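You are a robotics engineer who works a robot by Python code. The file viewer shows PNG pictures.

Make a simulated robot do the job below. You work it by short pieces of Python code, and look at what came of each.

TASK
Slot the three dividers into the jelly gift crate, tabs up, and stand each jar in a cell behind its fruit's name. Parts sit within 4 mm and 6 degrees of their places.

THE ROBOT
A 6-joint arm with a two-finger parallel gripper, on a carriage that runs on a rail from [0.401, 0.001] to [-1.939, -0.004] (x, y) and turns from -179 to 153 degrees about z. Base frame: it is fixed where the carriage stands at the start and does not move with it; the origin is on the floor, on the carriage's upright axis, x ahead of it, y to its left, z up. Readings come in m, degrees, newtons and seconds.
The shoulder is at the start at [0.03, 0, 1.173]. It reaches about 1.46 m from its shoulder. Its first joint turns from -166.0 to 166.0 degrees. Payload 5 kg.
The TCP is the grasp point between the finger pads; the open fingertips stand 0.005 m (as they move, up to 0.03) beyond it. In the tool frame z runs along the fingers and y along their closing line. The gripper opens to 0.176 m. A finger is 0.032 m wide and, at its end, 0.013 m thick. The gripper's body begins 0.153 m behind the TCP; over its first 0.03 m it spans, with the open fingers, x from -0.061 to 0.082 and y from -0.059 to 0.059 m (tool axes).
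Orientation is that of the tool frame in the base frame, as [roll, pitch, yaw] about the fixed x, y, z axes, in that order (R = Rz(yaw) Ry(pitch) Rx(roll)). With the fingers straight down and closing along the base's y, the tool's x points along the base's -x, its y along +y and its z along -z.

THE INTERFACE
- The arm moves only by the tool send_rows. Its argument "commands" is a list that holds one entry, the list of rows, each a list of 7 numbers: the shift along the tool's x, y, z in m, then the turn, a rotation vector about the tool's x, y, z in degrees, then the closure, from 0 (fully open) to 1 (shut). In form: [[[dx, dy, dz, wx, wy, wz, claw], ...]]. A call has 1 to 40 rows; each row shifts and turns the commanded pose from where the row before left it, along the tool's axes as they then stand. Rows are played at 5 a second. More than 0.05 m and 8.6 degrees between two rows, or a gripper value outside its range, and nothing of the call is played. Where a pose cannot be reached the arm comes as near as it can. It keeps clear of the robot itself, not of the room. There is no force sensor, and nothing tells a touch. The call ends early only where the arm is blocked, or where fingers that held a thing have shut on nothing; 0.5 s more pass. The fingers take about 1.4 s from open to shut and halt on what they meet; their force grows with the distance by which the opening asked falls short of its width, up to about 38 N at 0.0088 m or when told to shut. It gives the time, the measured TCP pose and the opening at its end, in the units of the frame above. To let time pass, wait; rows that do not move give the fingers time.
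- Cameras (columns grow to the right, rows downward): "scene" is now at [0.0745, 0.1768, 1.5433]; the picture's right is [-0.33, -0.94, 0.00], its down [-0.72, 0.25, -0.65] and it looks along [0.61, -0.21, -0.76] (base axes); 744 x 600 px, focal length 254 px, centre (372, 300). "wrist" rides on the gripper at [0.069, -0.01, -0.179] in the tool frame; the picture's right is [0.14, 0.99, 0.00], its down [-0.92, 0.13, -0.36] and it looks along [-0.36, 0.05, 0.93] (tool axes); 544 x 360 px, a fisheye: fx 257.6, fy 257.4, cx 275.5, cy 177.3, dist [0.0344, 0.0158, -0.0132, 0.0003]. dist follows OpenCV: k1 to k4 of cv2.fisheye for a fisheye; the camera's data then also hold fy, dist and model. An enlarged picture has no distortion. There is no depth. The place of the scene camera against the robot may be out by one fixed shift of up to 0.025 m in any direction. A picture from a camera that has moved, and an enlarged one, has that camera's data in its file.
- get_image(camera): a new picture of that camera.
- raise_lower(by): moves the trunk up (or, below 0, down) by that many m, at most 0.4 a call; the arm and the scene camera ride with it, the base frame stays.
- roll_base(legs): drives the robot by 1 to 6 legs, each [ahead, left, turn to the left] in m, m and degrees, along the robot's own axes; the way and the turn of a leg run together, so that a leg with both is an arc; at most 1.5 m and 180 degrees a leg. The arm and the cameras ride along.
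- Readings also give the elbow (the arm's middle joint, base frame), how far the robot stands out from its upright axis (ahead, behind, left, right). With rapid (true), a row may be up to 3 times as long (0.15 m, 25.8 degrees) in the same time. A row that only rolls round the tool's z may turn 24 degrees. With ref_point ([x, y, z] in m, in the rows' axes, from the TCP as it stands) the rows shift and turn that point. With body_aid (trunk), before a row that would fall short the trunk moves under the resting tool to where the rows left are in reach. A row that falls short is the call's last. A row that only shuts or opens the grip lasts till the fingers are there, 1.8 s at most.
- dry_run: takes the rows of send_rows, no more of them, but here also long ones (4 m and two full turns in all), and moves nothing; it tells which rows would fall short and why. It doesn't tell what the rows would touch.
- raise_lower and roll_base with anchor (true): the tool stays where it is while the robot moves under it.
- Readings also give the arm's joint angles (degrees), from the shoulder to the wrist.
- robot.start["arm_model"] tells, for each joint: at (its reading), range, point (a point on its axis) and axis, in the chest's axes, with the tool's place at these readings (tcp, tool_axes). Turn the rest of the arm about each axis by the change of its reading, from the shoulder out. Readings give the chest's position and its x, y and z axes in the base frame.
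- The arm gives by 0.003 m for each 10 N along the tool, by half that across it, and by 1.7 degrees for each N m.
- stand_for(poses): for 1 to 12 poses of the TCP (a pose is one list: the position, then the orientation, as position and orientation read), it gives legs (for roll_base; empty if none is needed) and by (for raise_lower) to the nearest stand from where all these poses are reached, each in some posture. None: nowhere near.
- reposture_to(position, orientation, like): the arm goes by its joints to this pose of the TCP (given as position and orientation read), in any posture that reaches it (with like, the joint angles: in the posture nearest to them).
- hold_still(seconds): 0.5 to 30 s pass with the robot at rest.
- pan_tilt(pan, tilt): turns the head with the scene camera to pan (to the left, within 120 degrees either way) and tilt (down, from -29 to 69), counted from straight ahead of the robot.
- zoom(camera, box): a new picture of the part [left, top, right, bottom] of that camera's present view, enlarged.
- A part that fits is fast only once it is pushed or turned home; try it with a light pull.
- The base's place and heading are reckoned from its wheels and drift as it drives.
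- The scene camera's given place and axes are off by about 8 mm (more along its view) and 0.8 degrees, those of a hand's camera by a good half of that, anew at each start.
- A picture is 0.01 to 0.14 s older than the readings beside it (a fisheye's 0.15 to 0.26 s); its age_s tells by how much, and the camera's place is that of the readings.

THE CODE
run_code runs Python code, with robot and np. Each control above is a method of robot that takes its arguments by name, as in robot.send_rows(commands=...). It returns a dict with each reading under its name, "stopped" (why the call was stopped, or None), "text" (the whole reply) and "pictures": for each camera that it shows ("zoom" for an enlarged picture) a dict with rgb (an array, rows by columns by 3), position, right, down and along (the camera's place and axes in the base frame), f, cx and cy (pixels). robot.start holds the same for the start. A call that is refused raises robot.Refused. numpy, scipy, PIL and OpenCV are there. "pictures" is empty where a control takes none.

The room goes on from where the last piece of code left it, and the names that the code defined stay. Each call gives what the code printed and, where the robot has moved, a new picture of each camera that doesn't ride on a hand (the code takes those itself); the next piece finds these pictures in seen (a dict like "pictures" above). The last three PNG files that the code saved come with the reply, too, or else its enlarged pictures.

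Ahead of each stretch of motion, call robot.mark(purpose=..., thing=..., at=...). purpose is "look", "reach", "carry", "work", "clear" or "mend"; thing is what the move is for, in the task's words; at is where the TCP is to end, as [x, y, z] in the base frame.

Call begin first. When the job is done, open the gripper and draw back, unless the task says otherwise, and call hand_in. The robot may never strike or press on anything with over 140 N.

Request:
begin()

```text
The code runs in /workdir/runs/start0.
clock: 0.0
position: [0.2684, -0.5192, 1.1269]
orientation: [180.0, 0.0, -179.9]
grip_width: 0.1762
joint angles: [65.4, 16.3, 0.0, 122.3, 0.0, 41.4, -65.4]
elbow: [0.1243, -0.204, 1.784]
trunk travel left (down, up): [-0.14, 0.21]
robot x, y, heading: [-0.001, -0.0003, -0.1]
stands out: [0.632, 2.169, 0.348, 0.639]
chest position: [-0.0007, -0.0007, 1.1735]
chest axes: [[1.0, 0.0, 0.0], [0.0, 1.0, 0.0], [0.0, 0.0, 1.0]]
head pan, tilt: [-19.4, 49.8]
at 0 s; pictures: scene
```

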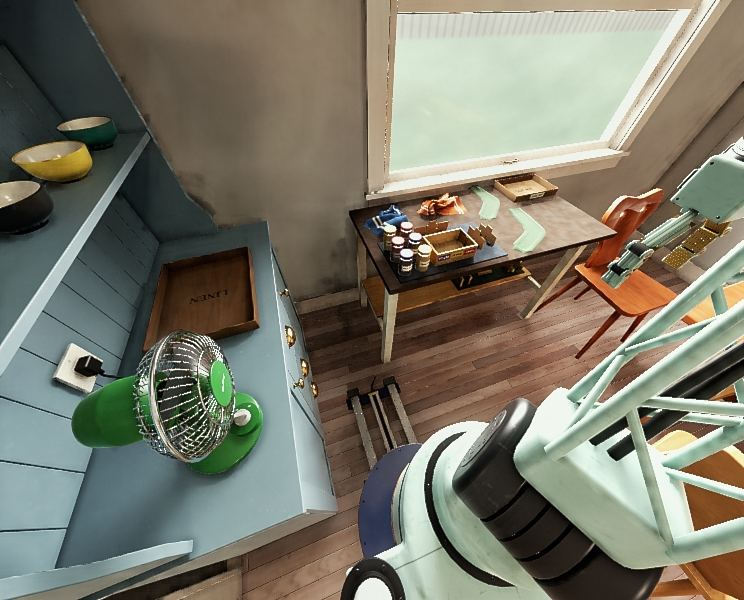

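```python
s=robot.start
print({k:v for k,v in s.items() if k!='pictures'})
print({k:v for k,v in s['pictures']['scene'].items() if k!='rgb'})
z=robot.zoom(camera='scene',box=[375,195,505,300])
print({k:v for k,v in z['pictures']['zoom'].items() if k!='rgb'}, z['pictures']['zoom']['rgb'].shape)
```

```text
{'stopped': None, 'text': 'clock: 0.0\nposition: [0.2684, -0.5192, 1.1269]\norientation: [180.0, 0.0, -179.9]\ngrip_width: 0.1762\njoint angles: [65.4, 16.3, 0.0, 122.3, 0.0, 41.4, -65.4]\nelbow: [0.1243, -0.204, 1.784]\ntrunk travel left (down, up): [-0.14, 0.21]\nrobot x, y, heading: [-0.001, -0.0003, -0.1]\nstands out: [0.632, 2.169, 0.348, 0.639]\nchest position: [-0.0007, -0.0007, 1.1735]\nchest axes: [[1.0, 0.0, 0.0], [0.0, 1.0, 0.0], [0.0, 0.0, 1.0]]\nhead pan, tilt: [-19.4, 49.8]', 'clock': 0.0, 'position': [0.2684, -0.5192, 1.1269], 'orientation': [180.0, 0.0, -179.9], 'grip_width': 0.1762, 'joint angles': [65.4, 16.3, 0.0, 122.3, 0.0, 41.4, -65.4], 'elbow': [0.1243, -0.204, 1.784], 'trunk travel left (down, up)': [-0.14, 0.21], 'robot x, y, heading': [-0.001, -0.0003, -0.1], 'stands out': [0.632, 2.169, 0.348, 0.639], 'chest position': [-0.0007, -0.0007, 1.1735], 'chest axes': [[1.0, 0.0, 0.0], [0.0, 1.0, 0.0], [0.0, 0.0, 1.0]], 'head pan, tilt': [-19.4, 49.8], 'arm_model': {'at': [65.35, 16.31, 0.0, 122.28, -0.01, 41.4, -65.35], 'range': [[-164.0, 164.0], [-84.0, 118.0], [0.0, 0.0], [2.0, 147.0], [-164.0, 164.0], [-115.0, 115.0], [-172.0, 172.0]], 'point': [[0.03, 0.0, -0.178], [0.03, 0.0, 0.0], [0.0528, -0.0498, 0.187], [0.1241, -0.2051, 0.6108], [0.1797, -0.3263, 0.5277], [0.2679, -0.5185, 0.2877], [0.2679, -0.5185, 0.2177]], 'axis': [[0.0, 0.0, -1.0], [0.9089, 0.417, 0.0], [0.0, 0.0, 0.0], [0.9089, 0.417, 0.0], [0.2758, -0.6011, -0.7501], [0.9089, 0.4171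, -0.0001], [-0.0001, 0.0, -1.0]], 'slides': [False, False, False, False, False, False, False], 'tcp': [0.2679, -0.5186, -0.0453], 'tool_axes': [[-1.0, -0.0001, 0.0001], [-0.0001, 1.0, 0.0], [-0.0001, 0.0, -1.0]]}}
{'position': array([0.0745, 0.1768, 1.5433]), 'right': array([-0.3315, -0.9435,  0.    ]), 'down': array([-0.7204,  0.2531, -0.6457]), 'along': array([ 0.6092, -0.214 , -0.7636]), 'f': 254.5, 'cx': 372.0, 'cy': 300.0, 'age_s': 0.132}
{'position': array([0.0745, 0.1768, 1.5433]), 'right': array([-0.3315, -0.9435,  0.    ]), 'down': array([-0.7204,  0.2531, -0.6457]), 'along': array([ 0.6092, -0.214 , -0.7636]), 'f': 1454.2, 'cx': -16.6, 'cy': 600.0, 'age_s': 0.132} (600, 744, 3)
at 0 s; pictures: 002_zoom.png
```

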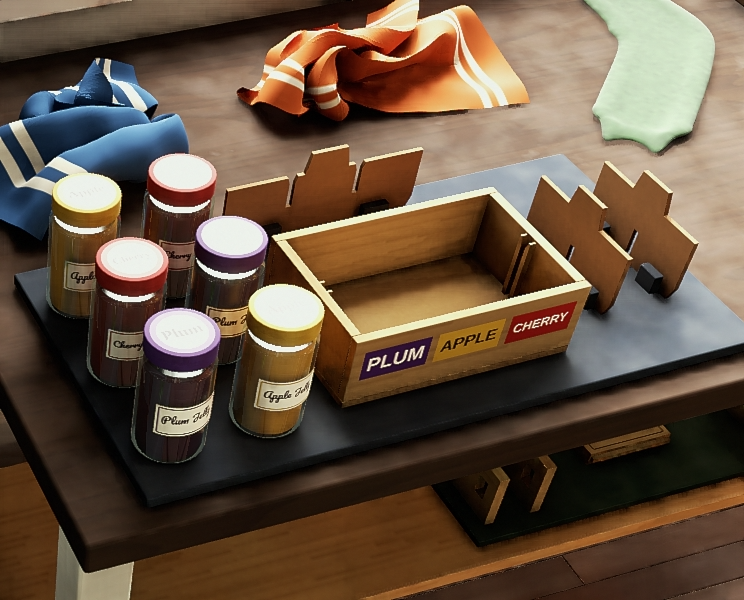

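```python
from PIL import Image
import cv2
from scipy.spatial.transform import Rotation as Rot
def ray(p,u,v):
    if 'dist' in p and p.get('dist') is not None and np.any(p['dist']):
        K=np.array([[p['f'],0,p['cx']],[0,p.get('fy',p['f']),p['cy']],[0,0,1.]])
        xy=cv2.fisheye.undistortPoints(np.array([[[u,v]]],float),K,np.array(p['dist'],float))[0,0]
    else:
        xy=[(u-p['cx'])/p['f'],(v-p['cy'])/p['f']]
    d=np.array(p['right'])*xy[0]+np.array(p['down'])*xy[1]+np.array(p['along'])
    return np.array(p['position']),d/np.linalg.norm(d)
def onz(p,u,v,z):
    o,d=ray(p,u,v); return o+d*(z-o[2])/d[2]
Z0=z['pictures']['zoom']; S0=s['pictures']['scene']
for uv in [(387,361),(523,317),(365,305)]: print('leg',onz(S0,*uv,0))
for zz in [.7,.75,.8]:
    print(zz,[onz(S0,*uv,zz).round(3) for uv in [(389,293),(617,233),(349,211)]])
    print(zz,[onz(Z0,*uv,zz).round(3) for uv in [(342,406),(565,350),(150,503),(560,155),(15,275)]])
a=robot.zoom(camera='scene',box=[410,210,500,275])
b=robot.zoom(camera='scene',box=[440,255,540,310])
```

```text
leg [ 7.75249649e-01 -1.74328567e-01  2.22044605e-16]
leg [ 0.77159487 -1.2711545   0.        ]
leg [ 1.27561363e+00 -1.87166725e-01  2.22044605e-16]
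0.7 [array([ 0.761, -0.144,  0.7  ]), array([ 0.756, -1.512,  0.7  ]), array([ 1.472, -0.164,  0.7  ])]
0.7 [array([ 0.851, -0.421,  0.7  ]), array([ 0.85 , -0.644,  0.7  ]), array([ 0.799, -0.22 ,  0.7  ]), array([ 1.115, -0.815,  0.7  ]), array([ 1.113, -0.22 ,  0.7  ])]
0.75 [array([ 0.72 , -0.125,  0.75 ]), array([ 0.716, -1.412,  0.75 ]), array([ 1.389, -0.144,  0.75 ])]
0.75 [array([ 0.805, -0.386,  0.75 ]), array([ 0.804, -0.595,  0.75 ]), array([ 0.756, -0.196,  0.75 ]), array([ 1.053, -0.756,  0.75 ]), array([ 1.052, -0.196,  0.75 ])]
0.8 [array([ 0.679, -0.106,  0.8  ]), array([ 0.675, -1.312,  0.8  ]), array([ 1.306, -0.123,  0.8  ])]
0.8 [array([ 0.759, -0.35 ,  0.8  ]), array([ 0.758, -0.546,  0.8  ]), array([ 0.713, -0.173,  0.8  ]), array([ 0.991, -0.697,  0.8  ]), array([ 0.99 , -0.173,  0.8  ])]
at 0 s; pictures: 003_zoom.png, 004_zoom.png
```

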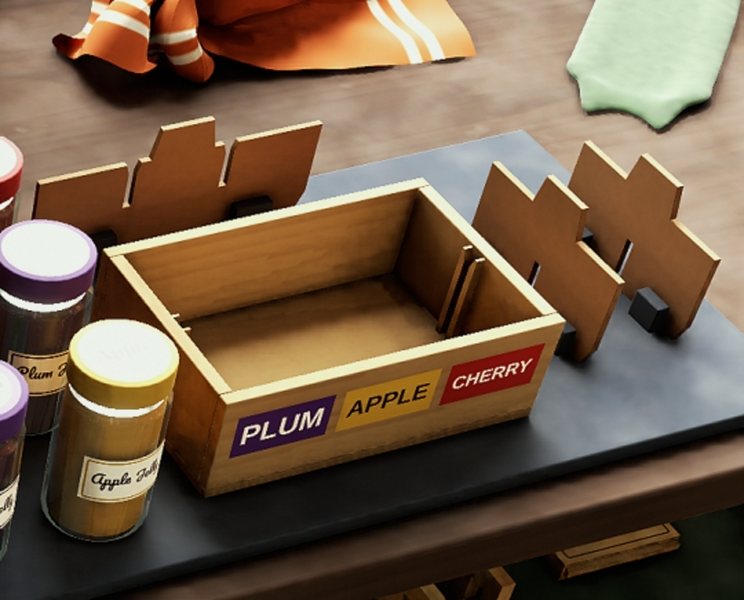

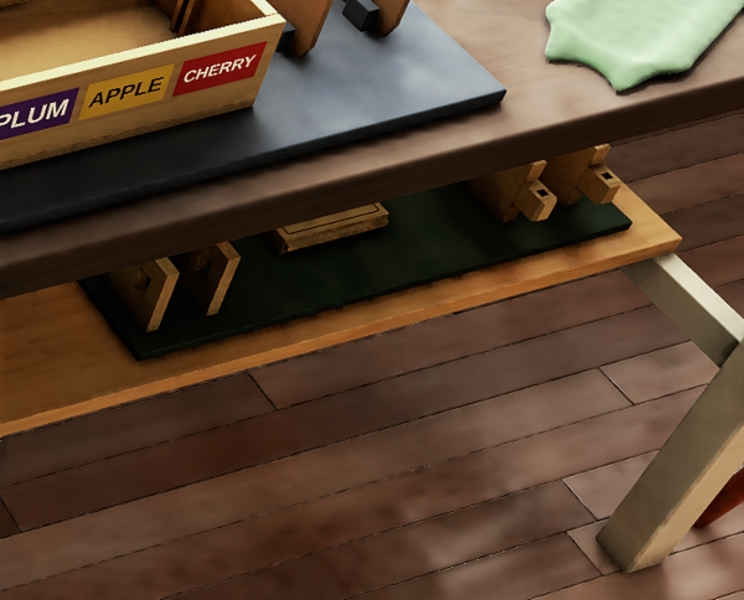

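```python
np.set_printoptions(precision=4,suppress=True,linewidth=150)
PICS={}
def zoom(cam,box,name=None):
    p=robot.zoom(camera=cam,box=[int(b) for b in box])['pictures']['zoom']
    if name: PICS[name]=p
    return p
def save(p,fn,scale=1):
    im=Image.fromarray(p['rgb'] if isinstance(p,dict) else p)
    if scale!=1: im=im.resize((int(im.width*scale),int(im.height*scale)),Image.BICUBIC)
    im.save(fn)
PICS['s0_all']=Z0; PICS['s0_crate']=a['pictures']['zoom']
w=robot.get_image(camera='wrist')['pictures']['wrist']; PICS['w0']=w
print({k:v for k,v in w.items() if k!='rgb'})
save(w,'w0.png',2)
print(robot.stand_for(poses=[[1.0,-0.5,0.85,180,0,90],[0.88,-0.75,0.85,180,0,180],[0.88,-0.75,1.0,180,0,180],[0.8,-0.24,0.85,180,0,180],[1.0,-0.24,1.0,180,0,180]])['text'])
for zz in [.8,.9]: print([onz(S0,*uv,zz).round(3) for uv in [(268,222),(303,513)]])
print(onz(S0,336,515,0),onz(S0,298,310,0),onz(S0,358,520,0.15))
```

```text
{'position': array([ 0.2001, -0.5291,  1.306 ]), 'right': array([-0.1402,  0.9901,  0.0005]), 'down': array([0.9227, 0.1304, 0.3628]), 'along': array([ 0.3593,  0.0513, -0.9318]), 'f': 257.6, 'cx': 275.5, 'cy': 177.3, 'fy': 257.4, 'dist': array([ 0.0344,  0.0158, -0.0132,  0.0003]), 'model': 'fisheye', 'age_s': 0.252}
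legs: [[0.3728, 0.0008, 0.0]]
by: 0.0
[array([1.343, 0.3  , 0.8  ]), array([0.129, 0.321, 0.8  ])]
[array([1.172, 0.284, 0.9  ]), array([0.122, 0.302, 0.9  ])]
[0.1305 0.3339 0.    ] [1.3993 0.3143 0.    ] [0.0794 0.2366 0.15  ]
at 0 s; pictures: scene, w0.png
```

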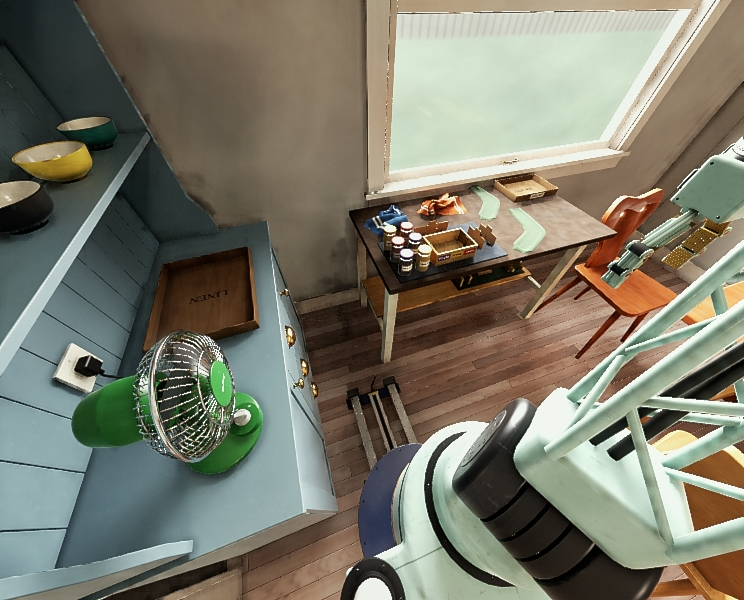

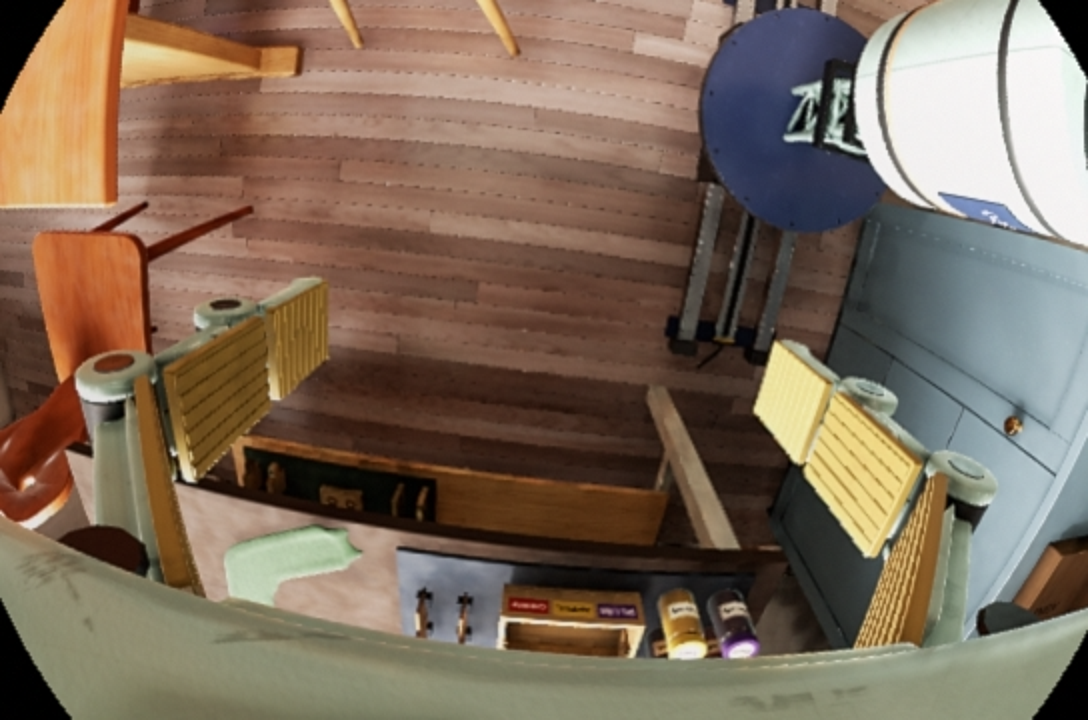

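```python
zoom('scene',[375,205,499,305],'s0_a'); zoom('scene',[410,195,534,295],'s0_b')
robot.mark(purpose='reach',thing='long divider',at=[0.64,-0.52,1.127])
r=robot.roll_base(legs=[[0.373,0,0]])
print(r['text'])
w=robot.get_image(camera='wrist')['pictures']['wrist']; PICS['w1']=w
save(w,'w1.png',2)
```

```text
clock: 2.9
position: [0.6371, -0.5187, 1.1278]
orientation: [179.9, 0.0, 179.8]
grip_width: 0.1762
joint angles: [65.4, 16.3, 0.0, 122.3, 0.0, 41.4, -65.4]
elbow: [0.4976, -0.2092, 1.7855]
trunk travel left (down, up): [-0.14, 0.21]
robot x, y, heading: [0.3706, 0.0031, -0.2]
stands out: [0.333, 2.541, 0.348, 0.638]
chest position: [0.3722, -0.0004, 1.1726]
chest axes: [[1.0, -0.0031, 0.0], [0.0031, 1.0, -0.0001], [0.0, 0.0001, 1.0]]
head pan, tilt: [-19.4, 49.8]
at 3 s; pictures: scene, w1.png
```

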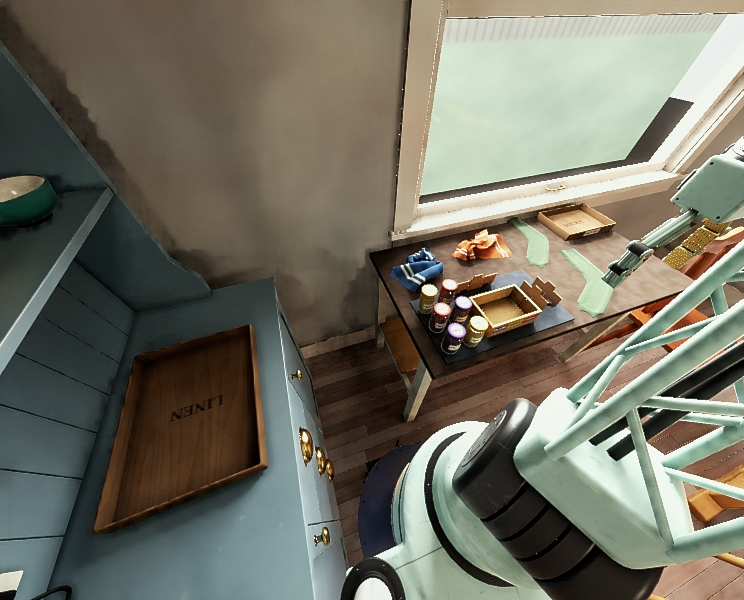

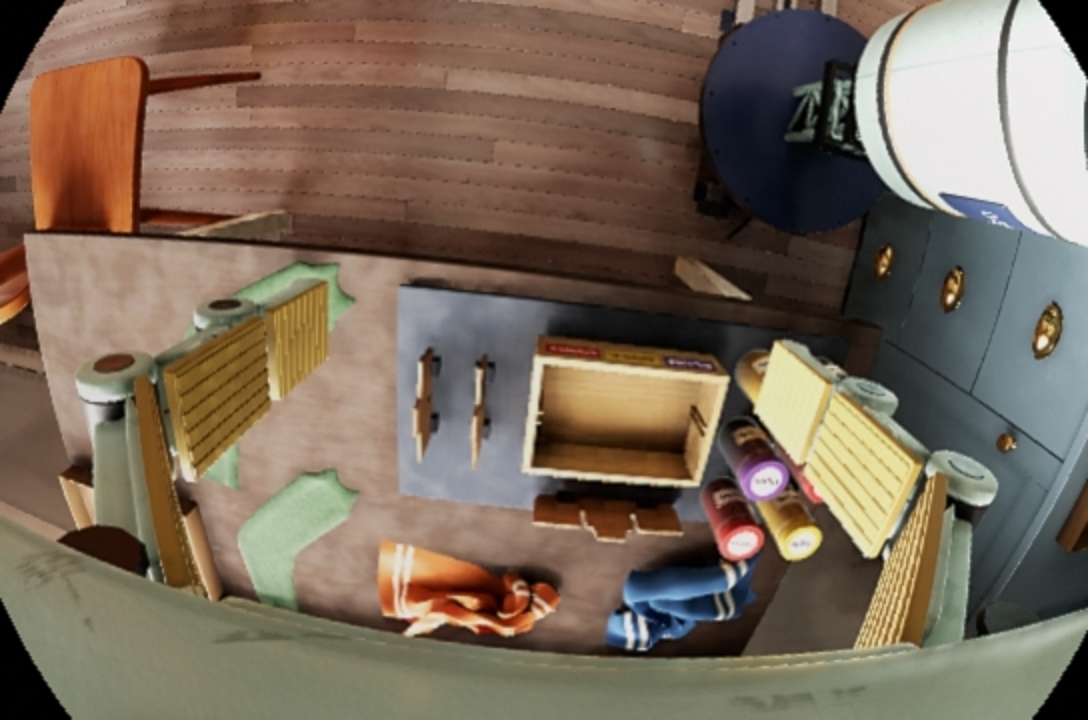

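```python
PICS['s1']=seen['scene']
p=zoom('scene',[445,255,569,355],'s1_crate')
p=zoom('scene',[395,265,519,365],'s1_jars')
p=zoom('wrist',[245,160,385,280],'w1_crate')
print({k:v for k,v in p.items() if k!='rgb'},p['rgb'].shape)
save(PICS['s1_crate'],'a.png',2);save(PICS['s1_jars'],'b.png',2);save(PICS['w1_crate'],'c.png',2)
```

```text
{'position': array([ 0.5697, -0.5281,  1.307 ]), 'right': array([-0.1349,  0.9909, -0.0012]), 'down': array([0.9233, 0.1262, 0.3629]), 'along': array([ 0.3597,  0.0479, -0.9318]), 'f': 909.7, 'cx': 113.3, 'cy': 102.2, 'age_s': 0.246} (544, 544, 3)
at 3 s; pictures: a.png, b.png, c.png
```

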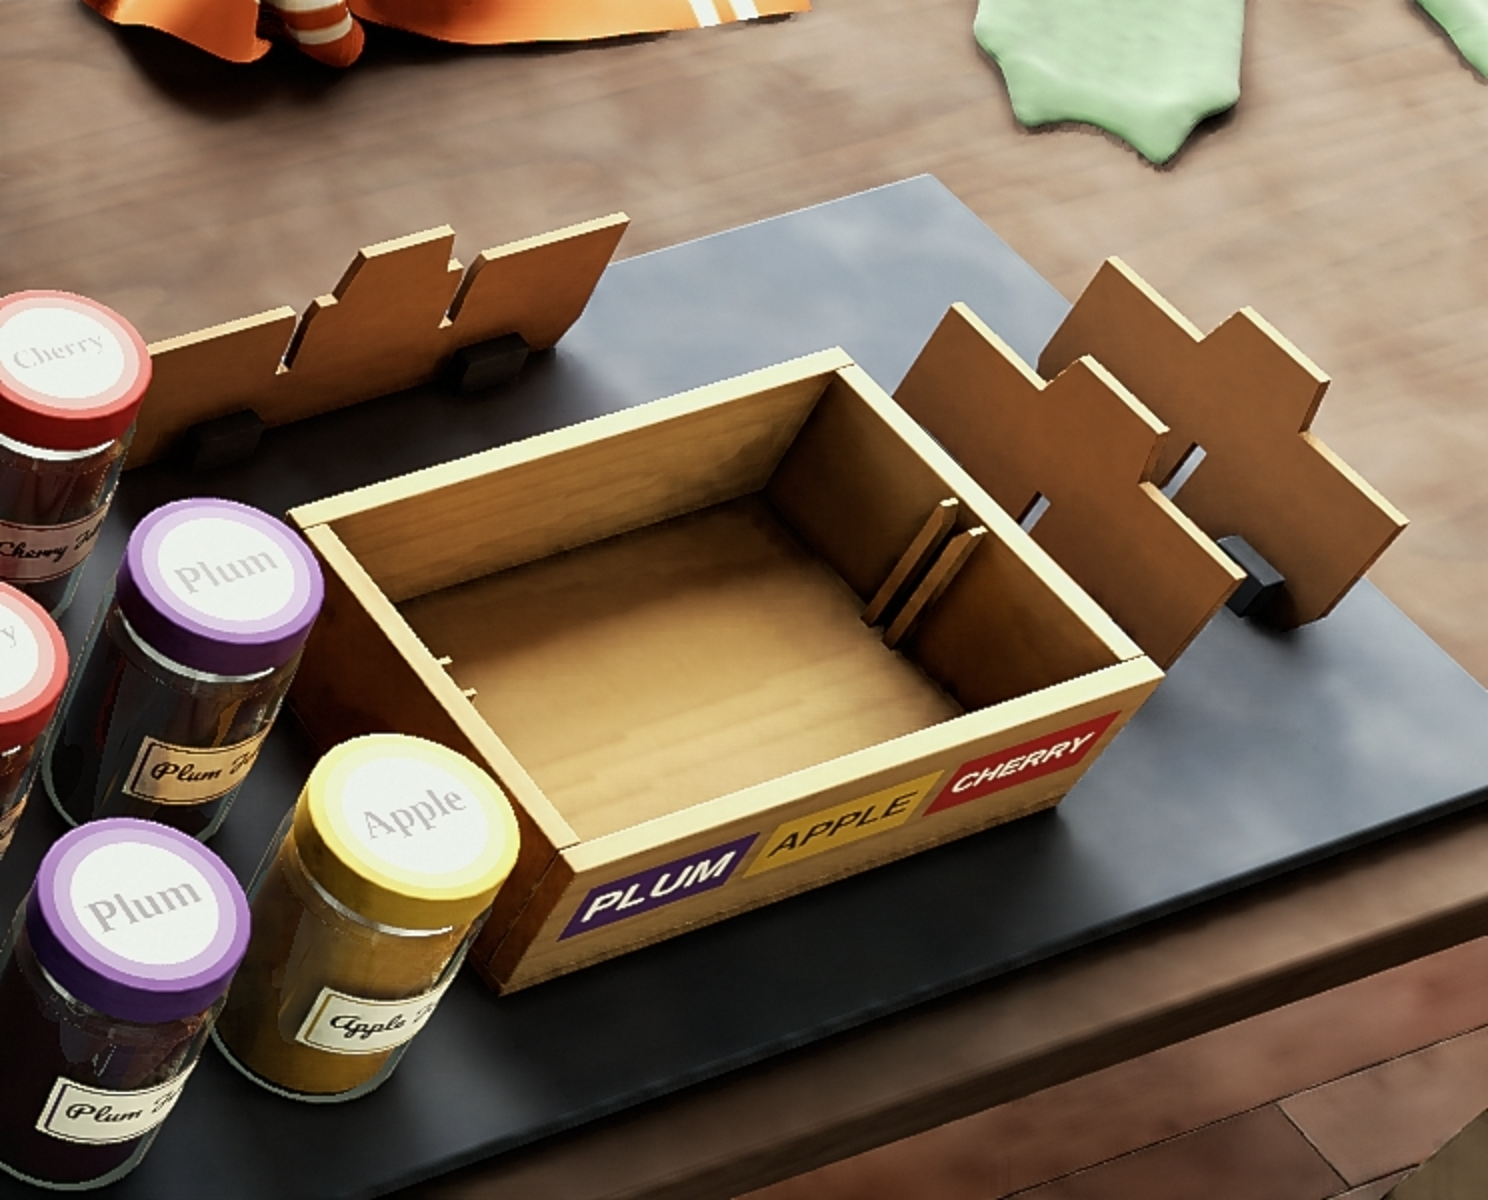

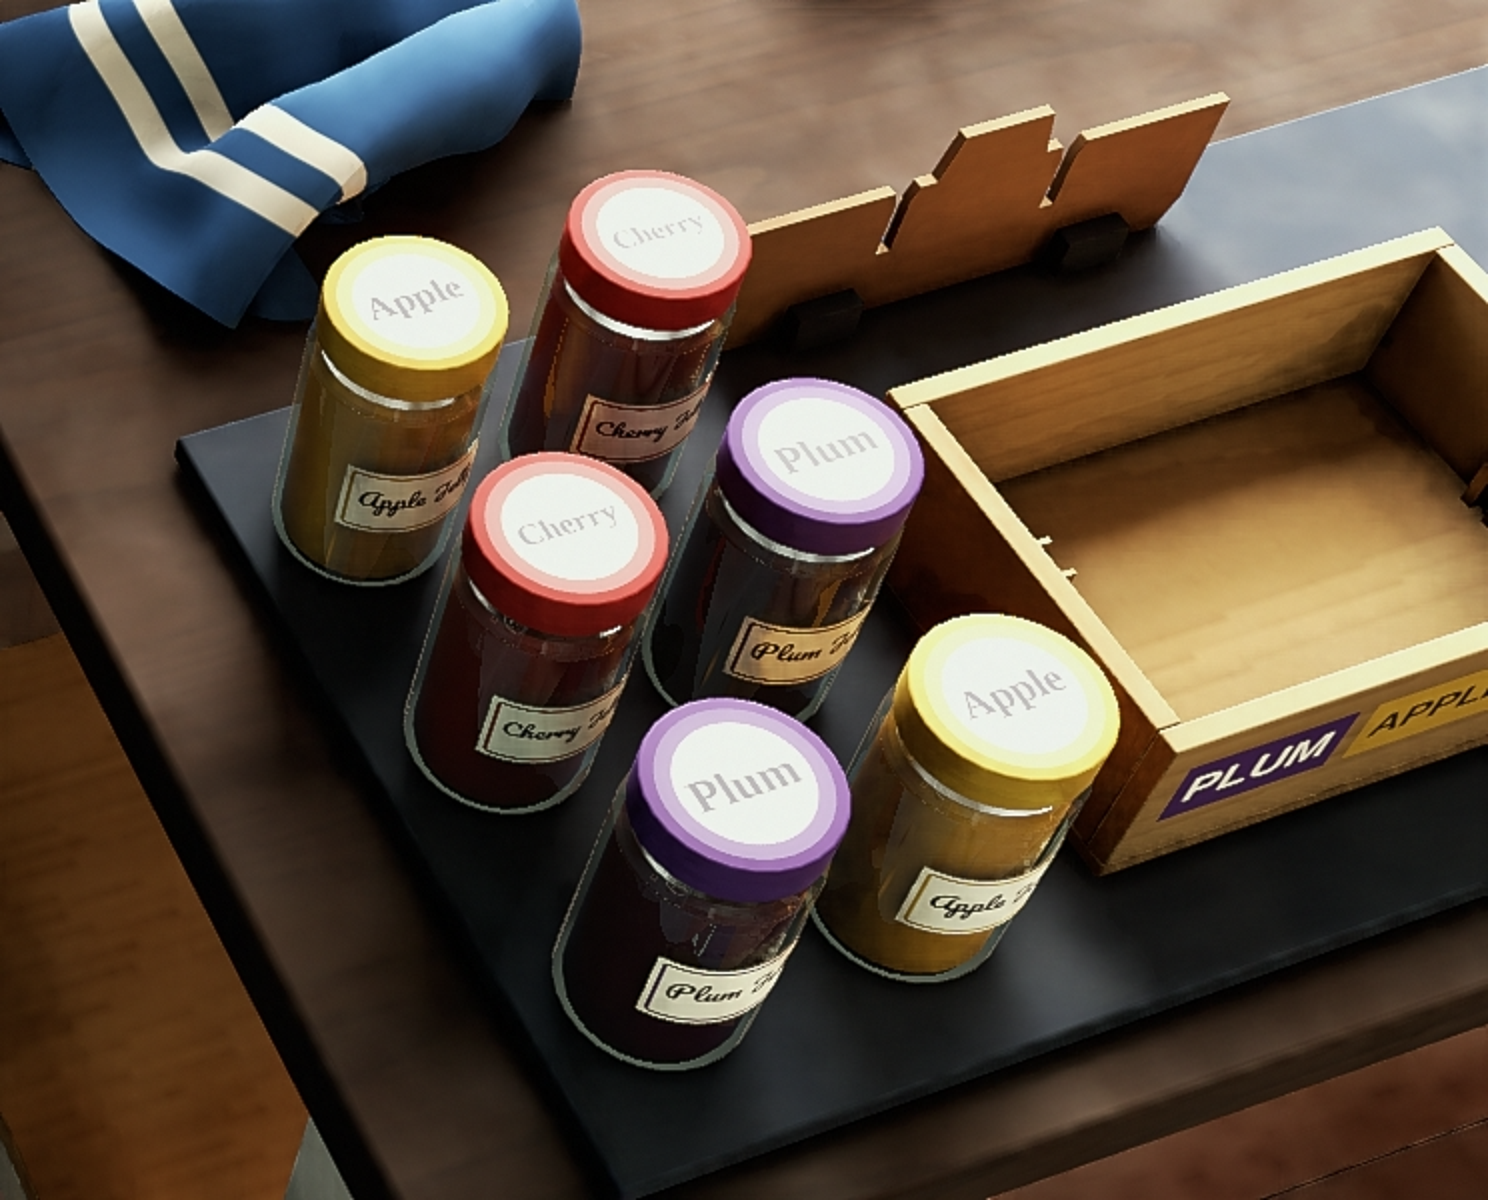

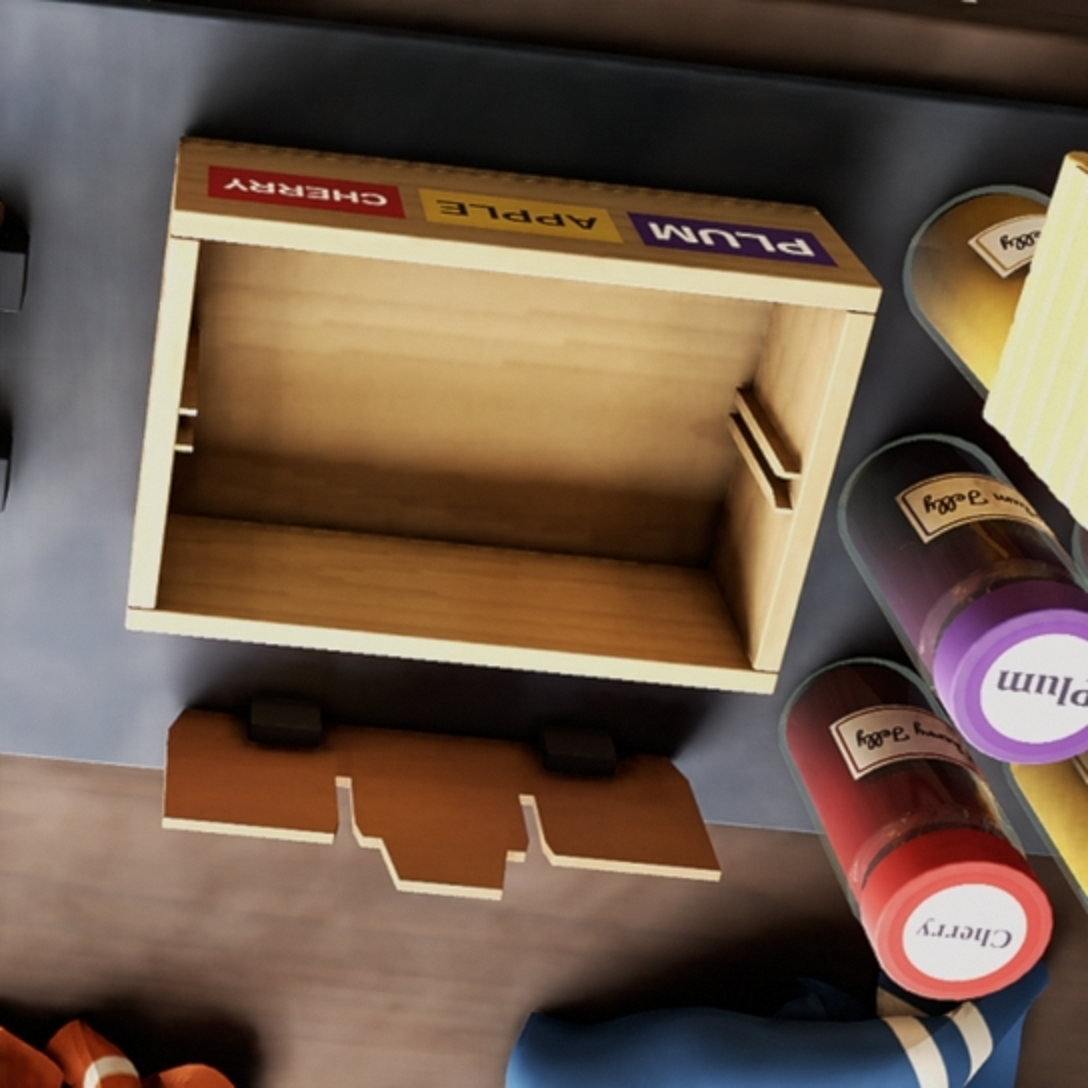

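```python
p=zoom('wrist',[185,155,275,245],'w1_short')
p=zoom('wrist',[260,205,350,295],'w1_long')
p=zoom('wrist',[255,150,370,265],'w1_crate2')
p=zoom('wrist',[335,190,430,285],'w1_jars')
save(PICS['w1_short'],'a.png',2);save(PICS['w1_long'],'b.png',2);save(PICS['s0_b'],'c.png',2)
```

```text
at 3 s; pictures: a.png, b.png, c.png
```

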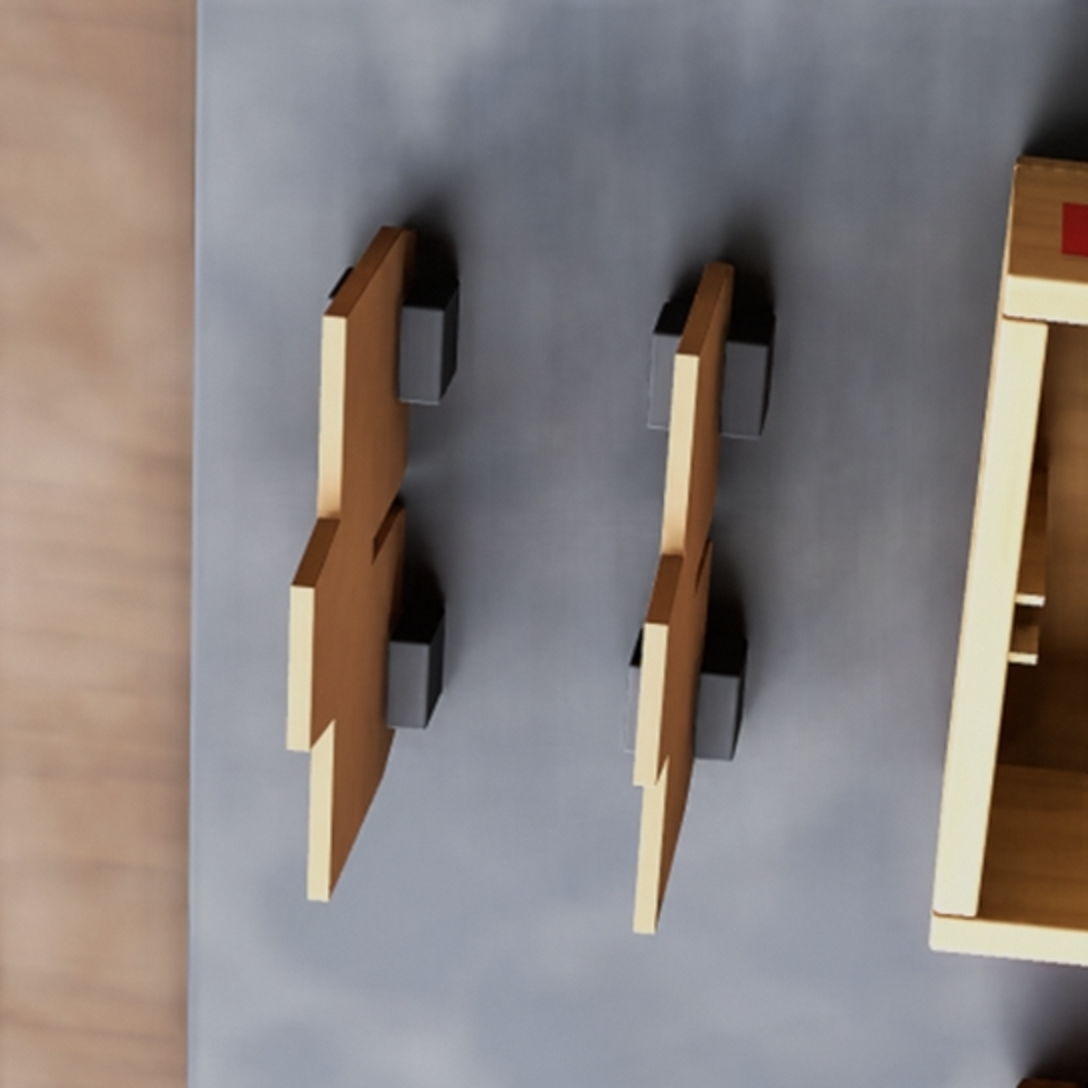

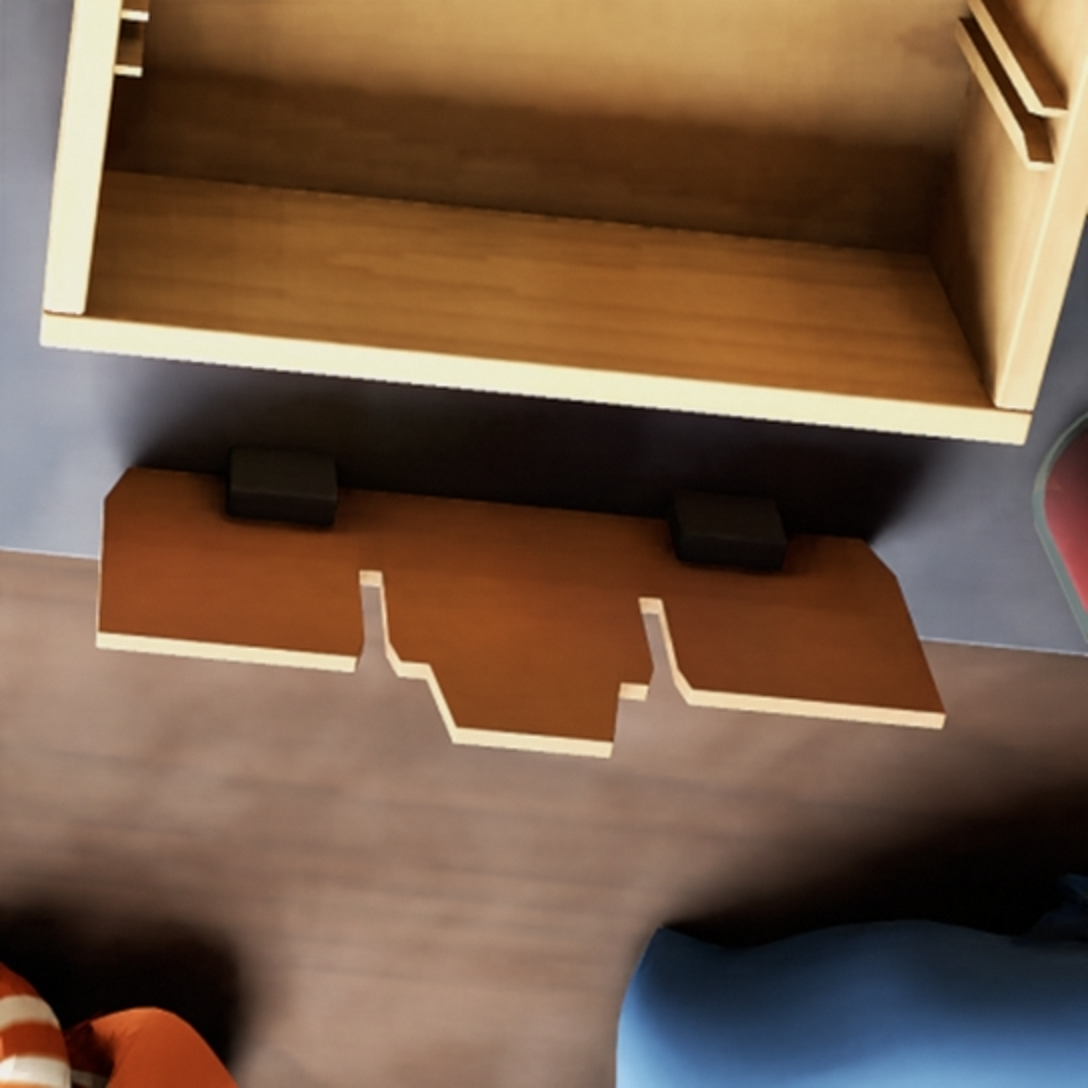

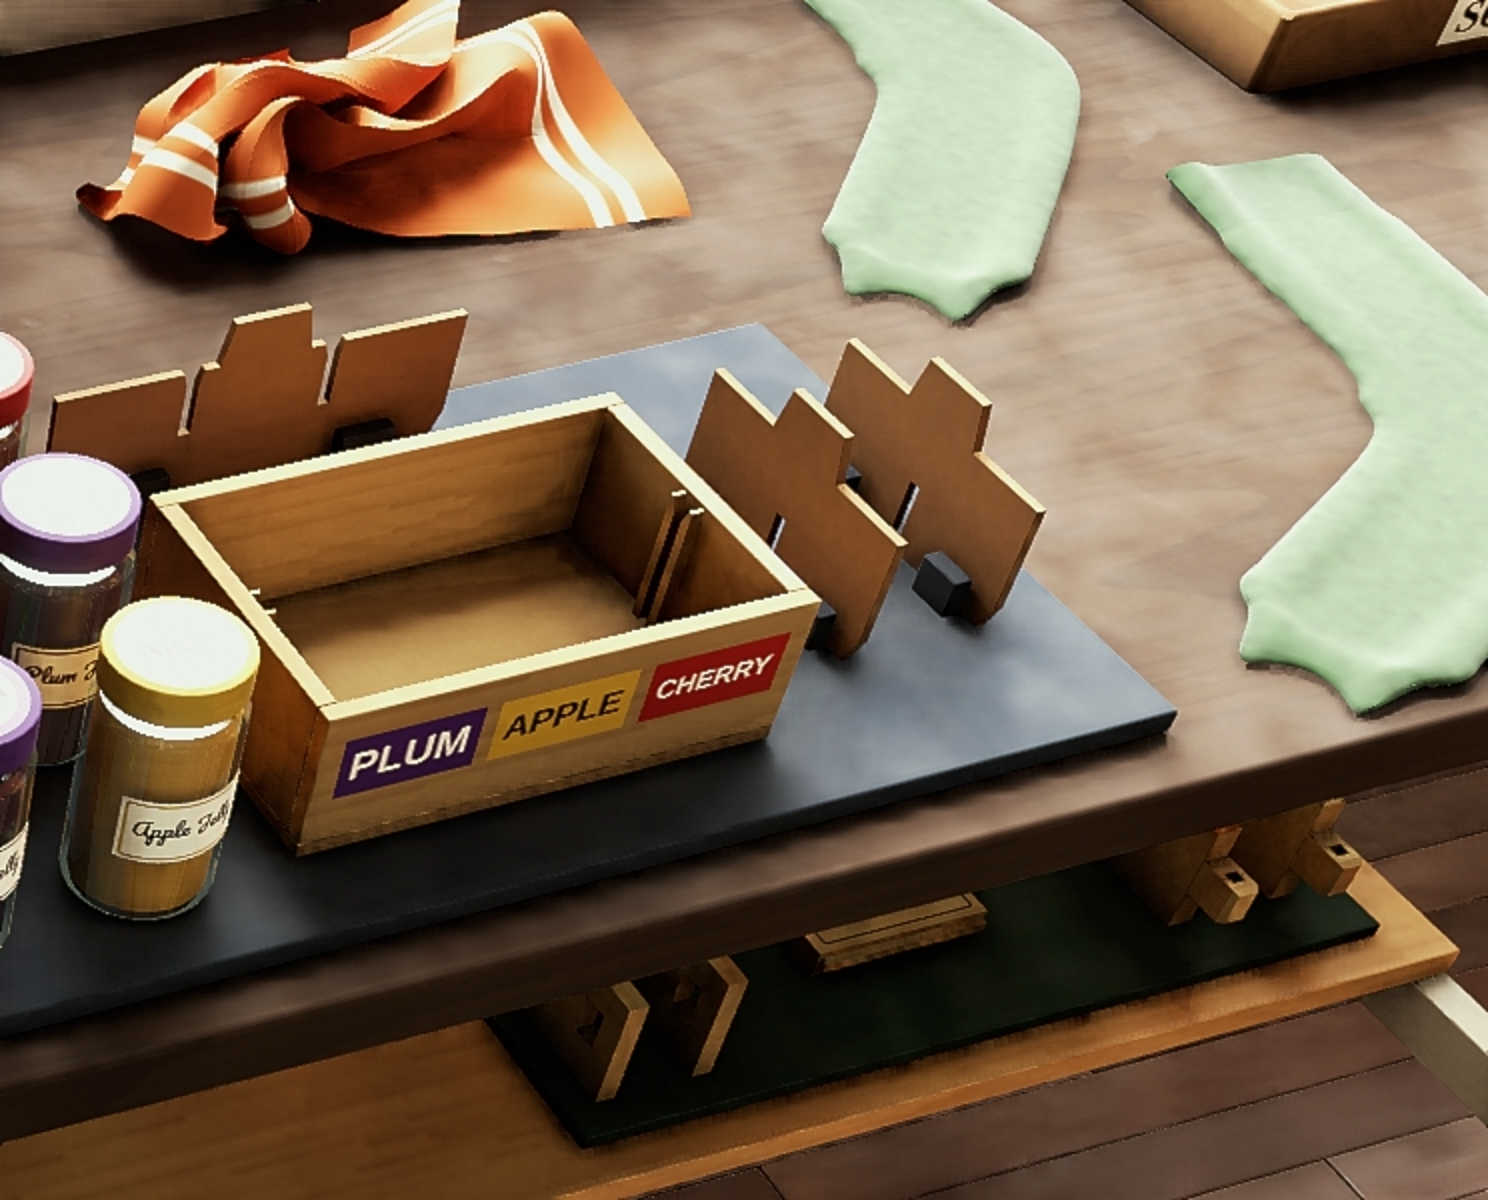

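```python
from scipy.optimize import least_squares
def Rz(a): return Rot.from_euler('z',a,degrees=True).as_matrix()
P=dict(zb=.76,cx=.875,cy=-.49,cyaw=0,L=.21,W=.145,H=.07,t=.008,tf=.008,
       lx=1.02,ly=-.49,lyaw=90,ltilt=0,Ll=.19,Hd=.06,Wt=.034,Ht=.025,td=.004,so=.032,sw=.005,sd=.03,
       ax=.875,ay=-.66,ayaw=0,atilt=0,bx=.875,by=-.73,byaw=0,btilt=0,Ls=.125,Hs=.06,Hts=.025,Wts=.034)
PRI={'ltilt':(0,1.5),'atilt':(0,1.5),'btilt':(0,1.5)}
for c,sp,sr in [('S',.015,.8),('Wc',.004,.45)]:
    for i in range(3):
        P[f'{c}p{i}']=0;PRI[f'{c}p{i}']=(0,sp);P[f'{c}r{i}']=0;PRI[f'{c}r{i}']=(0,sr)
def addview(v,sp=.0005,sr=.06):
    for i in range(3):
        P.setdefault(f'{v}p{i}',0);PRI[f'{v}p{i}']=(0,sp);P.setdefault(f'{v}r{i}',0);PRI[f'{v}r{i}']=(0,sr)
addview('s0',.003,.2);addview('s1');addview('w1')
def cam(name,P):
    p=PICS[name];v=name.split('_')[0];c='S' if v[0]=='s' else 'Wc'
    R=np.array([p['right'],p['down'],p['along']]).T
    U,_,Vt=np.linalg.svd(R);R=U@Vt
    dp=np.array([P[f'{c}p{i}']+P.get(f'{v}p{i}',0) for i in range(3)]);dr=np.array([P[f'{c}r{i}']+P.get(f'{v}r{i}',0) for i in range(3)])
    return np.array(p['position'])+R@dp,R@cv2.Rodrigues(np.radians(dr))[0],p['f'],p['cx'],p['cy']
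def proj(C,X):
    o,R,f,cx,cy=C;q=(np.atleast_2d(X)-o)@R
    return np.c_[cx+f*q[:,0]/q[:,2],cy+f*q[:,1]/q[:,2]]
def back(C,u,v,z):
    o,R,f,cx,cy=C;d=R@np.array([(u-cx)/f,(v-cy)/f,1]);return o+d*(z-o[2])/d[2]
def cr(P,a,b,h): return np.array([P['cx'],P['cy'],P['zb']])+rz(P['cyaw'])@np.array([a,b,h])
def rz(a):
    a=np.radians(a);c,s_=np.cos(a),np.sin(a);return np.array([[c,-s_,0],[s_,c,0],[0,0,1]])
def dv(P,k,u,n,h): return np.array([P[k+'x'],P[k+'y'],P['zb']])+rz(P[k+'yaw'])@np.array([u,n*P['td']/2+h*np.radians(P[k+'tilt']),h])
def top(a,b): return lambda P:cr(P,a*P['W']/2,b*P['L']/2,P['H'])
def bot(a,b): return lambda P:cr(P,a*P['W']/2,b*P['L']/2,0)
def flo(a,b): return lambda P:cr(P,a*(P['W']/2-P['t']),b*(P['L']/2-P['t']),P['tf'])
def end(k,e,n): return lambda P:dv(P,k,e*P['Ll' if k=='l' else 'Ls']/2,n,P['Hd' if k=='l' else 'Hs'])
def tab(k,e,n): return lambda P:dv(P,k,e*P['Wt' if k=='l' else 'Wts']/2,n,P['Hd']+P['Ht'] if k=='l' else P['Hs']+P['Hts'])
def slot(e,w): return lambda P:dv(P,'l',e*P['so']+w*P['sw']/2,1,P['sd'])
OBS=[]
def ob(name,lst,sc=2,sig=.7):
    for f,u,v in lst: OBS.append((name,f,np.array([u,v])/sc,sig))
ob('s1_crate',[(top(-1,1),576,872),(top(-1,-1),1164,675),(top(1,1),287,512),(top(1,-1),838,346),(bot(-1,1),501,996),(bot(-1,-1),1057,806),(flo(1,-1),763,492),
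 (end('l',-1,1),630,220),(end('l',-1,-1),624,212),(tab('l',-1,1),455,233),(tab('l',1,1),365,258),
 (end('a',-1,1),1235,579),(end('a',-1,-1),1246,575),(end('a',1,1),952,305),(tab('a',-1,1),1160,434),(tab('a',1,1),1080,358),
 (end('b',-1,1),1399,526),(end('b',-1,-1),1409,522),(end('b',1,1),1107,259),(tab('b',-1,1),1320,384),(tab('b',1,1),1240,309)])
ob('w1_crate',[(top(-1,-1),172,210),(top(-1,1),881,288),(top(1,-1),125,628),(top(1,1),773,694),(bot(-1,-1),181,137),(bot(-1,1),817,207),(flo(1,1),712,568)])
ob('s0_b',[(top(-1,1),331,722),(top(-1,-1),822,599),(top(1,1),150,497),(top(1,-1),612,392),(bot(-1,1),299,856),(bot(-1,-1),767,738),(flo(1,-1),571,528),
 (end('l',-1,1),467,315),(end('l',1,1),56,403),(tab('l',-1,1),311,309),(tab('l',1,1),235,325),
 (end('a',-1,1),898,547),(end('a',1,1),716,371),(tab('a',-1,1),846,438),(tab('a',1,1),795,391),(end('b',-1,1),1038,514),(end('b',1,1),848,341),(tab('b',-1,1),984,406),(tab('b',1,1),931,359)])
ob('w1_long',[(end('l',-1,1),97,633),(end('l',-1,-1),96,647),(end('l',1,1),945,714),(end('l',1,-1),943,728),(tab('l',-1,1),456,729),(tab('l',1,1),612,743),(tab('l',-1,-1),453,743),(tab('l',1,-1),610,757),
 (slot(-1,-1),360,571),(slot(-1,1),382,572),(slot(1,-1),640,598),(slot(1,1),662,599),(top(1,-1),40,346),(top(1,1),1025,445),
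 (lambda P:cr(P,P['W']/2-P['t'],-P['L']/2+P['t'],P['H']),84,315),(lambda P:cr(P,P['W']/2-P['t'],P['L']/2-P['t'],P['H']),995,407)])
ob('w1_short',[(end('a',-1,-1),677,353),(end('a',-1,1),698,355),(end('a',1,-1),634,932),(end('a',1,1),656,934),(tab('a',-1,-1),645,623),(tab('a',-1,1),668,625),(tab('a',1,-1),634,784),(tab('a',1,1),657,786),
 (end('b',-1,-1),324,316),(end('b',-1,1),346,318),(end('b',1,-1),307,899),(end('b',1,1),329,901),(tab('b',-1,-1),291,585),(tab('b',-1,1),314,587),(tab('b',1,-1),287,749),(tab('b',1,1),310,751)])
EDG=[] # (name, fA, fB, pts Nx2, sigma)
EXTRA=[]
def resid(P):
    Cs={};out=[]
    def C(n):
        if n not in Cs: Cs[n]=cam(n,P)
        return Cs[n]
    for n,f,uv,sg in OBS: out.append((proj(C(n),f(P))[0]-uv)/sg)
    for n,fa,fb,pts,sg in EDG:
        ab=proj(C(n),np.array([fa(P),fb(P)]));d=ab[1]-ab[0];d/=np.linalg.norm(d)
        out.append(((pts-ab[0])@np.array([-d[1],d[0]]))/sg)
    for f in EXTRA: out.append(np.atleast_1d(f(P,C)))
    out.append(np.array([(P[k]-m)/sg for k,(m,sg) in PRI.items()]))
    return np.concatenate(out)
def solve(keys=None,show=True,loss='soft_l1'):
    keys=keys or list(P)
    sc=np.array([.1 if ('yaw' in k or 'tilt' in k or 'roll' in k or k[-2:] in('r0','r1','r2')) else .001 for k in keys])
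    x0=np.array([P[k] for k in keys],float)
    def f(x):
        Q=dict(P);Q.update(zip(keys,x0+x*sc));return np.r_[resid(Q),x*1e-3]
    r=least_squares(f,np.zeros(len(keys)),loss=loss,f_scale=2.,diff_step=None,max_nfev=40)
    P.update(zip(keys,x0+r.x*sc));sd=np.sqrt(np.diag(np.linalg.inv(r.jac.T@r.jac)))*sc
    SD.update(zip(keys,sd))
    print('rms',np.sqrt(np.mean(r.fun**2)),len(r.fun))
    if show: print(', '.join(f'{k}={P[k]:.4f}±{e:.4f}' for k,e in zip(keys,sd) if not(k[0] in 'sw' and k[1].isdigit())))
SD={}
solve()
```

```text
rms 0.5494546382617054 254
zb=0.7892±0.0067, cx=0.8148±0.0048, cy=-0.4222±0.0044, cyaw=1.0167±0.3259, L=0.1953±0.0019, W=0.1339±0.0013, H=0.0616±0.0007, t=0.0078±0.0002, tf=0.0069±0.0006, lx=0.9553±0.0058, ly=-0.4098±0.0048, lyaw=91.0472±0.3438, ltilt=-0.5719±0.7745, Ll=0.1784±0.0018, Hd=0.0554±0.0008, Wt=0.0321±0.0004, Ht=0.0180±0.0004, td=0.0038±0.0001, so=0.0307±0.0003, sw=0.0048±0.0003, sd=0.0278±0.0009, ax=0.8321±0.0049, ay=-0.5723±0.0046, ayaw=0.8825±0.3447, atilt=-0.1941±0.5206, bx=0.8332±0.0050, by=-0.6328±0.0047, byaw=0.7642±0.3467, btilt=-0.0112±0.5233, Ls=0.1173±0.0012, Hs=0.0560±0.0007, Hts=0.0180±0.0003, Wts=0.0321±0.0004, Sp0=-0.0037±0.0071, Sr0=-0.0950±0.1375, Sp1=0.0181±0.0056, Sr1=-0.5441±0.2466, Sp2=0.0081±0.0062, Sr2=-0.5995±0.2589, Wcp0=-0.0005±0.0039, Wcr0=0.1026±0.1785, Wcp1=0.0007±0.0039, Wcr1=-0.2062±0.1972, Wcp2=-0.0009±0.0039, Wcr2=0.0463±0.3023
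at 3 s; pictures: none, as the robot has not moved
```

```python
def Rof(o): return Rot.from_euler('xyz',o,degrees=True).as_matrix()
def Rdown(yaw): return Rof([180,0,yaw])
CMD=dict(p=np.array(r['position']),R=Rof(r['orientation']),c=0.0)
LOG=[]
def rows_from(poses):
    p,R=CMD['p'],CMD['R'];rows=[]
    for q,Q,c in poses:
        rows.append([*map(float,R.T@(q-p)),*map(float,Rot.from_matrix(R.T@Q).as_rotvec(degrees=True)),float(np.clip(c,0,1))]);p,R=q,Q
    return rows
def play(poses,dry=False):
    global last
    rows=rows_from(poses)
    if dry: print(len(rows),robot.dry_run(commands=[rows])['text']);return
    last=robot.send_rows(commands=[rows])
    CMD.update(p=poses[-1][0].copy(),R=poses[-1][1].copy(),c=poses[-1][2])
    LOG.append((dict(CMD),last))
    print(len(rows),'rows; stopped:',last['stopped'],'| pos',last['position'],'ori',last['orientation'],'w',last['grip_width'],'| cmd',CMD['p'],Rot.from_matrix(CMD['R']).as_euler('xyz',degrees=True).round(2),'| err mm',((np.array(last['position'])-CMD['p'])*1e3).round(1))
    if last['stopped']: print(last['text'])
    return last
def path(pts,R1=None,c1=None,v=.04,w=7.5,acc=.014,rad=.04,rspan=(0,1),cspan=(0,1),v0=None,v1=None,d0=0,d1=0):
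    """smooth path through pts (corners rounded); v0/v1: slow speed over the first d0 / last d1 metres"""
    pts=[CMD['p']]+[np.array(q,float) for q in pts];R0=CMD['R'];c0=CMD['c']
    R1=R0 if R1 is None else R1;c1=c0 if c1 is None else c1
    D=[pts[0]]
    for i in range(1,len(pts)-1):
        a,b,c=pts[i-1:i+2];la,lc=np.linalg.norm(a-b),np.linalg.norm(c-b)
        rr=rad[i-1] if np.ndim(rad) else rad
        A=b+(a-b)/la*min(rr,la*(1 if i==1 else .5));Cc=b+(c-b)/lc*min(rr,lc*(1 if i==len(pts)-2 else .5))
        D+=[(1-t)**2*A+2*t*(1-t)*b+t*t*Cc for t in np.linspace(0,1,20)]
    D=np.array(D+[pts[-1]]);S=np.r_[0,np.cumsum(np.linalg.norm(np.diff(D,axis=0),axis=1)+1e-9)];Lp=S[-1]
    rv=Rot.from_matrix(R0.T@R1).as_rotvec();ang=np.degrees(np.linalg.norm(rv))
    ss=np.linspace(0,Lp,801);sm=(ss[1:]+ss[:-1])/2;vm=np.full(800,float(v))
    if ang>1e-3:
        m=(sm>=rspan[0]*Lp)&(sm<=rspan[1]*Lp);vm[m]=np.minimum(vm[m],w/ang*Lp*(rspan[1]-rspan[0]))
    if v0: vm[sm<d0]=np.minimum(vm[sm<d0],v0)
    if v1: vm[sm>Lp-d1]=np.minimum(vm[sm>Lp-d1],v1)
    ds=Lp/800;vm[0]=min(vm[0],np.sqrt(acc*ds));vm[-1]=min(vm[-1],np.sqrt(acc*ds))
    for i in range(1,800): vm[i]=min(vm[i],np.sqrt(vm[i-1]**2+2*acc*ds))
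    for i in range(798,-1,-1): vm[i]=min(vm[i],np.sqrt(vm[i+1]**2+2*acc*ds))
    T=np.r_[0,np.cumsum(ds/vm)];n=max(1,int(np.ceil(T[-1])));out=[]
    for k in range(1,n+1):
        s_=np.interp(T[-1]*k/n,T,ss);fr=s_/Lp
        out.append((np.array([np.interp(s_,S,D[:,j]) for j in range(3)]),R0@Rot.from_rotvec(rv*np.clip((fr-rspan[0])/(rspan[1]-rspan[0]),0,1)).as_matrix(),c0+(c1-c0)*np.clip((fr-cspan[0])/(cspan[1]-cspan[0]),0,1)))
    return out
READ={'w1':r}
zoom('wrist',[100,120,200,220],'w1_fL');zoom('wrist',[350,150,450,250],'w1_fR')
ps=path([[0.955,-0.41,0.98]],Rdown(91),0.84)
play(ps,dry=True)
robot.mark(purpose='reach',thing='long divider',at=[0.955,-0.41,0.87])
play(ps);print(last['text'])
READ['w2']=last
w=robot.get_image(camera='wrist')['pictures']['wrist']; PICS['w2']=w
save(w,'a.png',2)
```

```text
14 every row is in reach
14 rows; stopped: None | pos [0.9549, -0.41, 0.9811] ori [-179.7, 0.1, 91.0] w 0.0284 | cmd [ 0.955 -0.41   0.98 ] [180.   0.  91.] | err mm [-0.1  0.   1.1]
clock: 6.1
position: [0.9549, -0.41, 0.9811]
orientation: [-179.7, 0.1, 91.0]
grip_width: 0.0284
joint angles: [36.3, 34.0, 0.0, 113.6, -0.4, 32.6, 52.8]
elbow: [0.7237, -0.2373, 1.6881]
joints allow a turn about the tool's z of: [120.0, -220.0]
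trunk travel left (down, up): [-0.14, 0.21]
robot x, y, heading: [0.3708, 0.0031, -0.2]
stands out: [0.658, 2.541, 0.348, 0.479]
chest position: [0.3723, -0.0005, 1.1726]
chest axes: [[1.0, -0.0031, 0.0002], [0.0031, 1.0, 0.0], [-0.0002, 0.0, 1.0]]
head pan, tilt: [-19.4, 49.8]
at 6 s; pictures: scene, a.png
```

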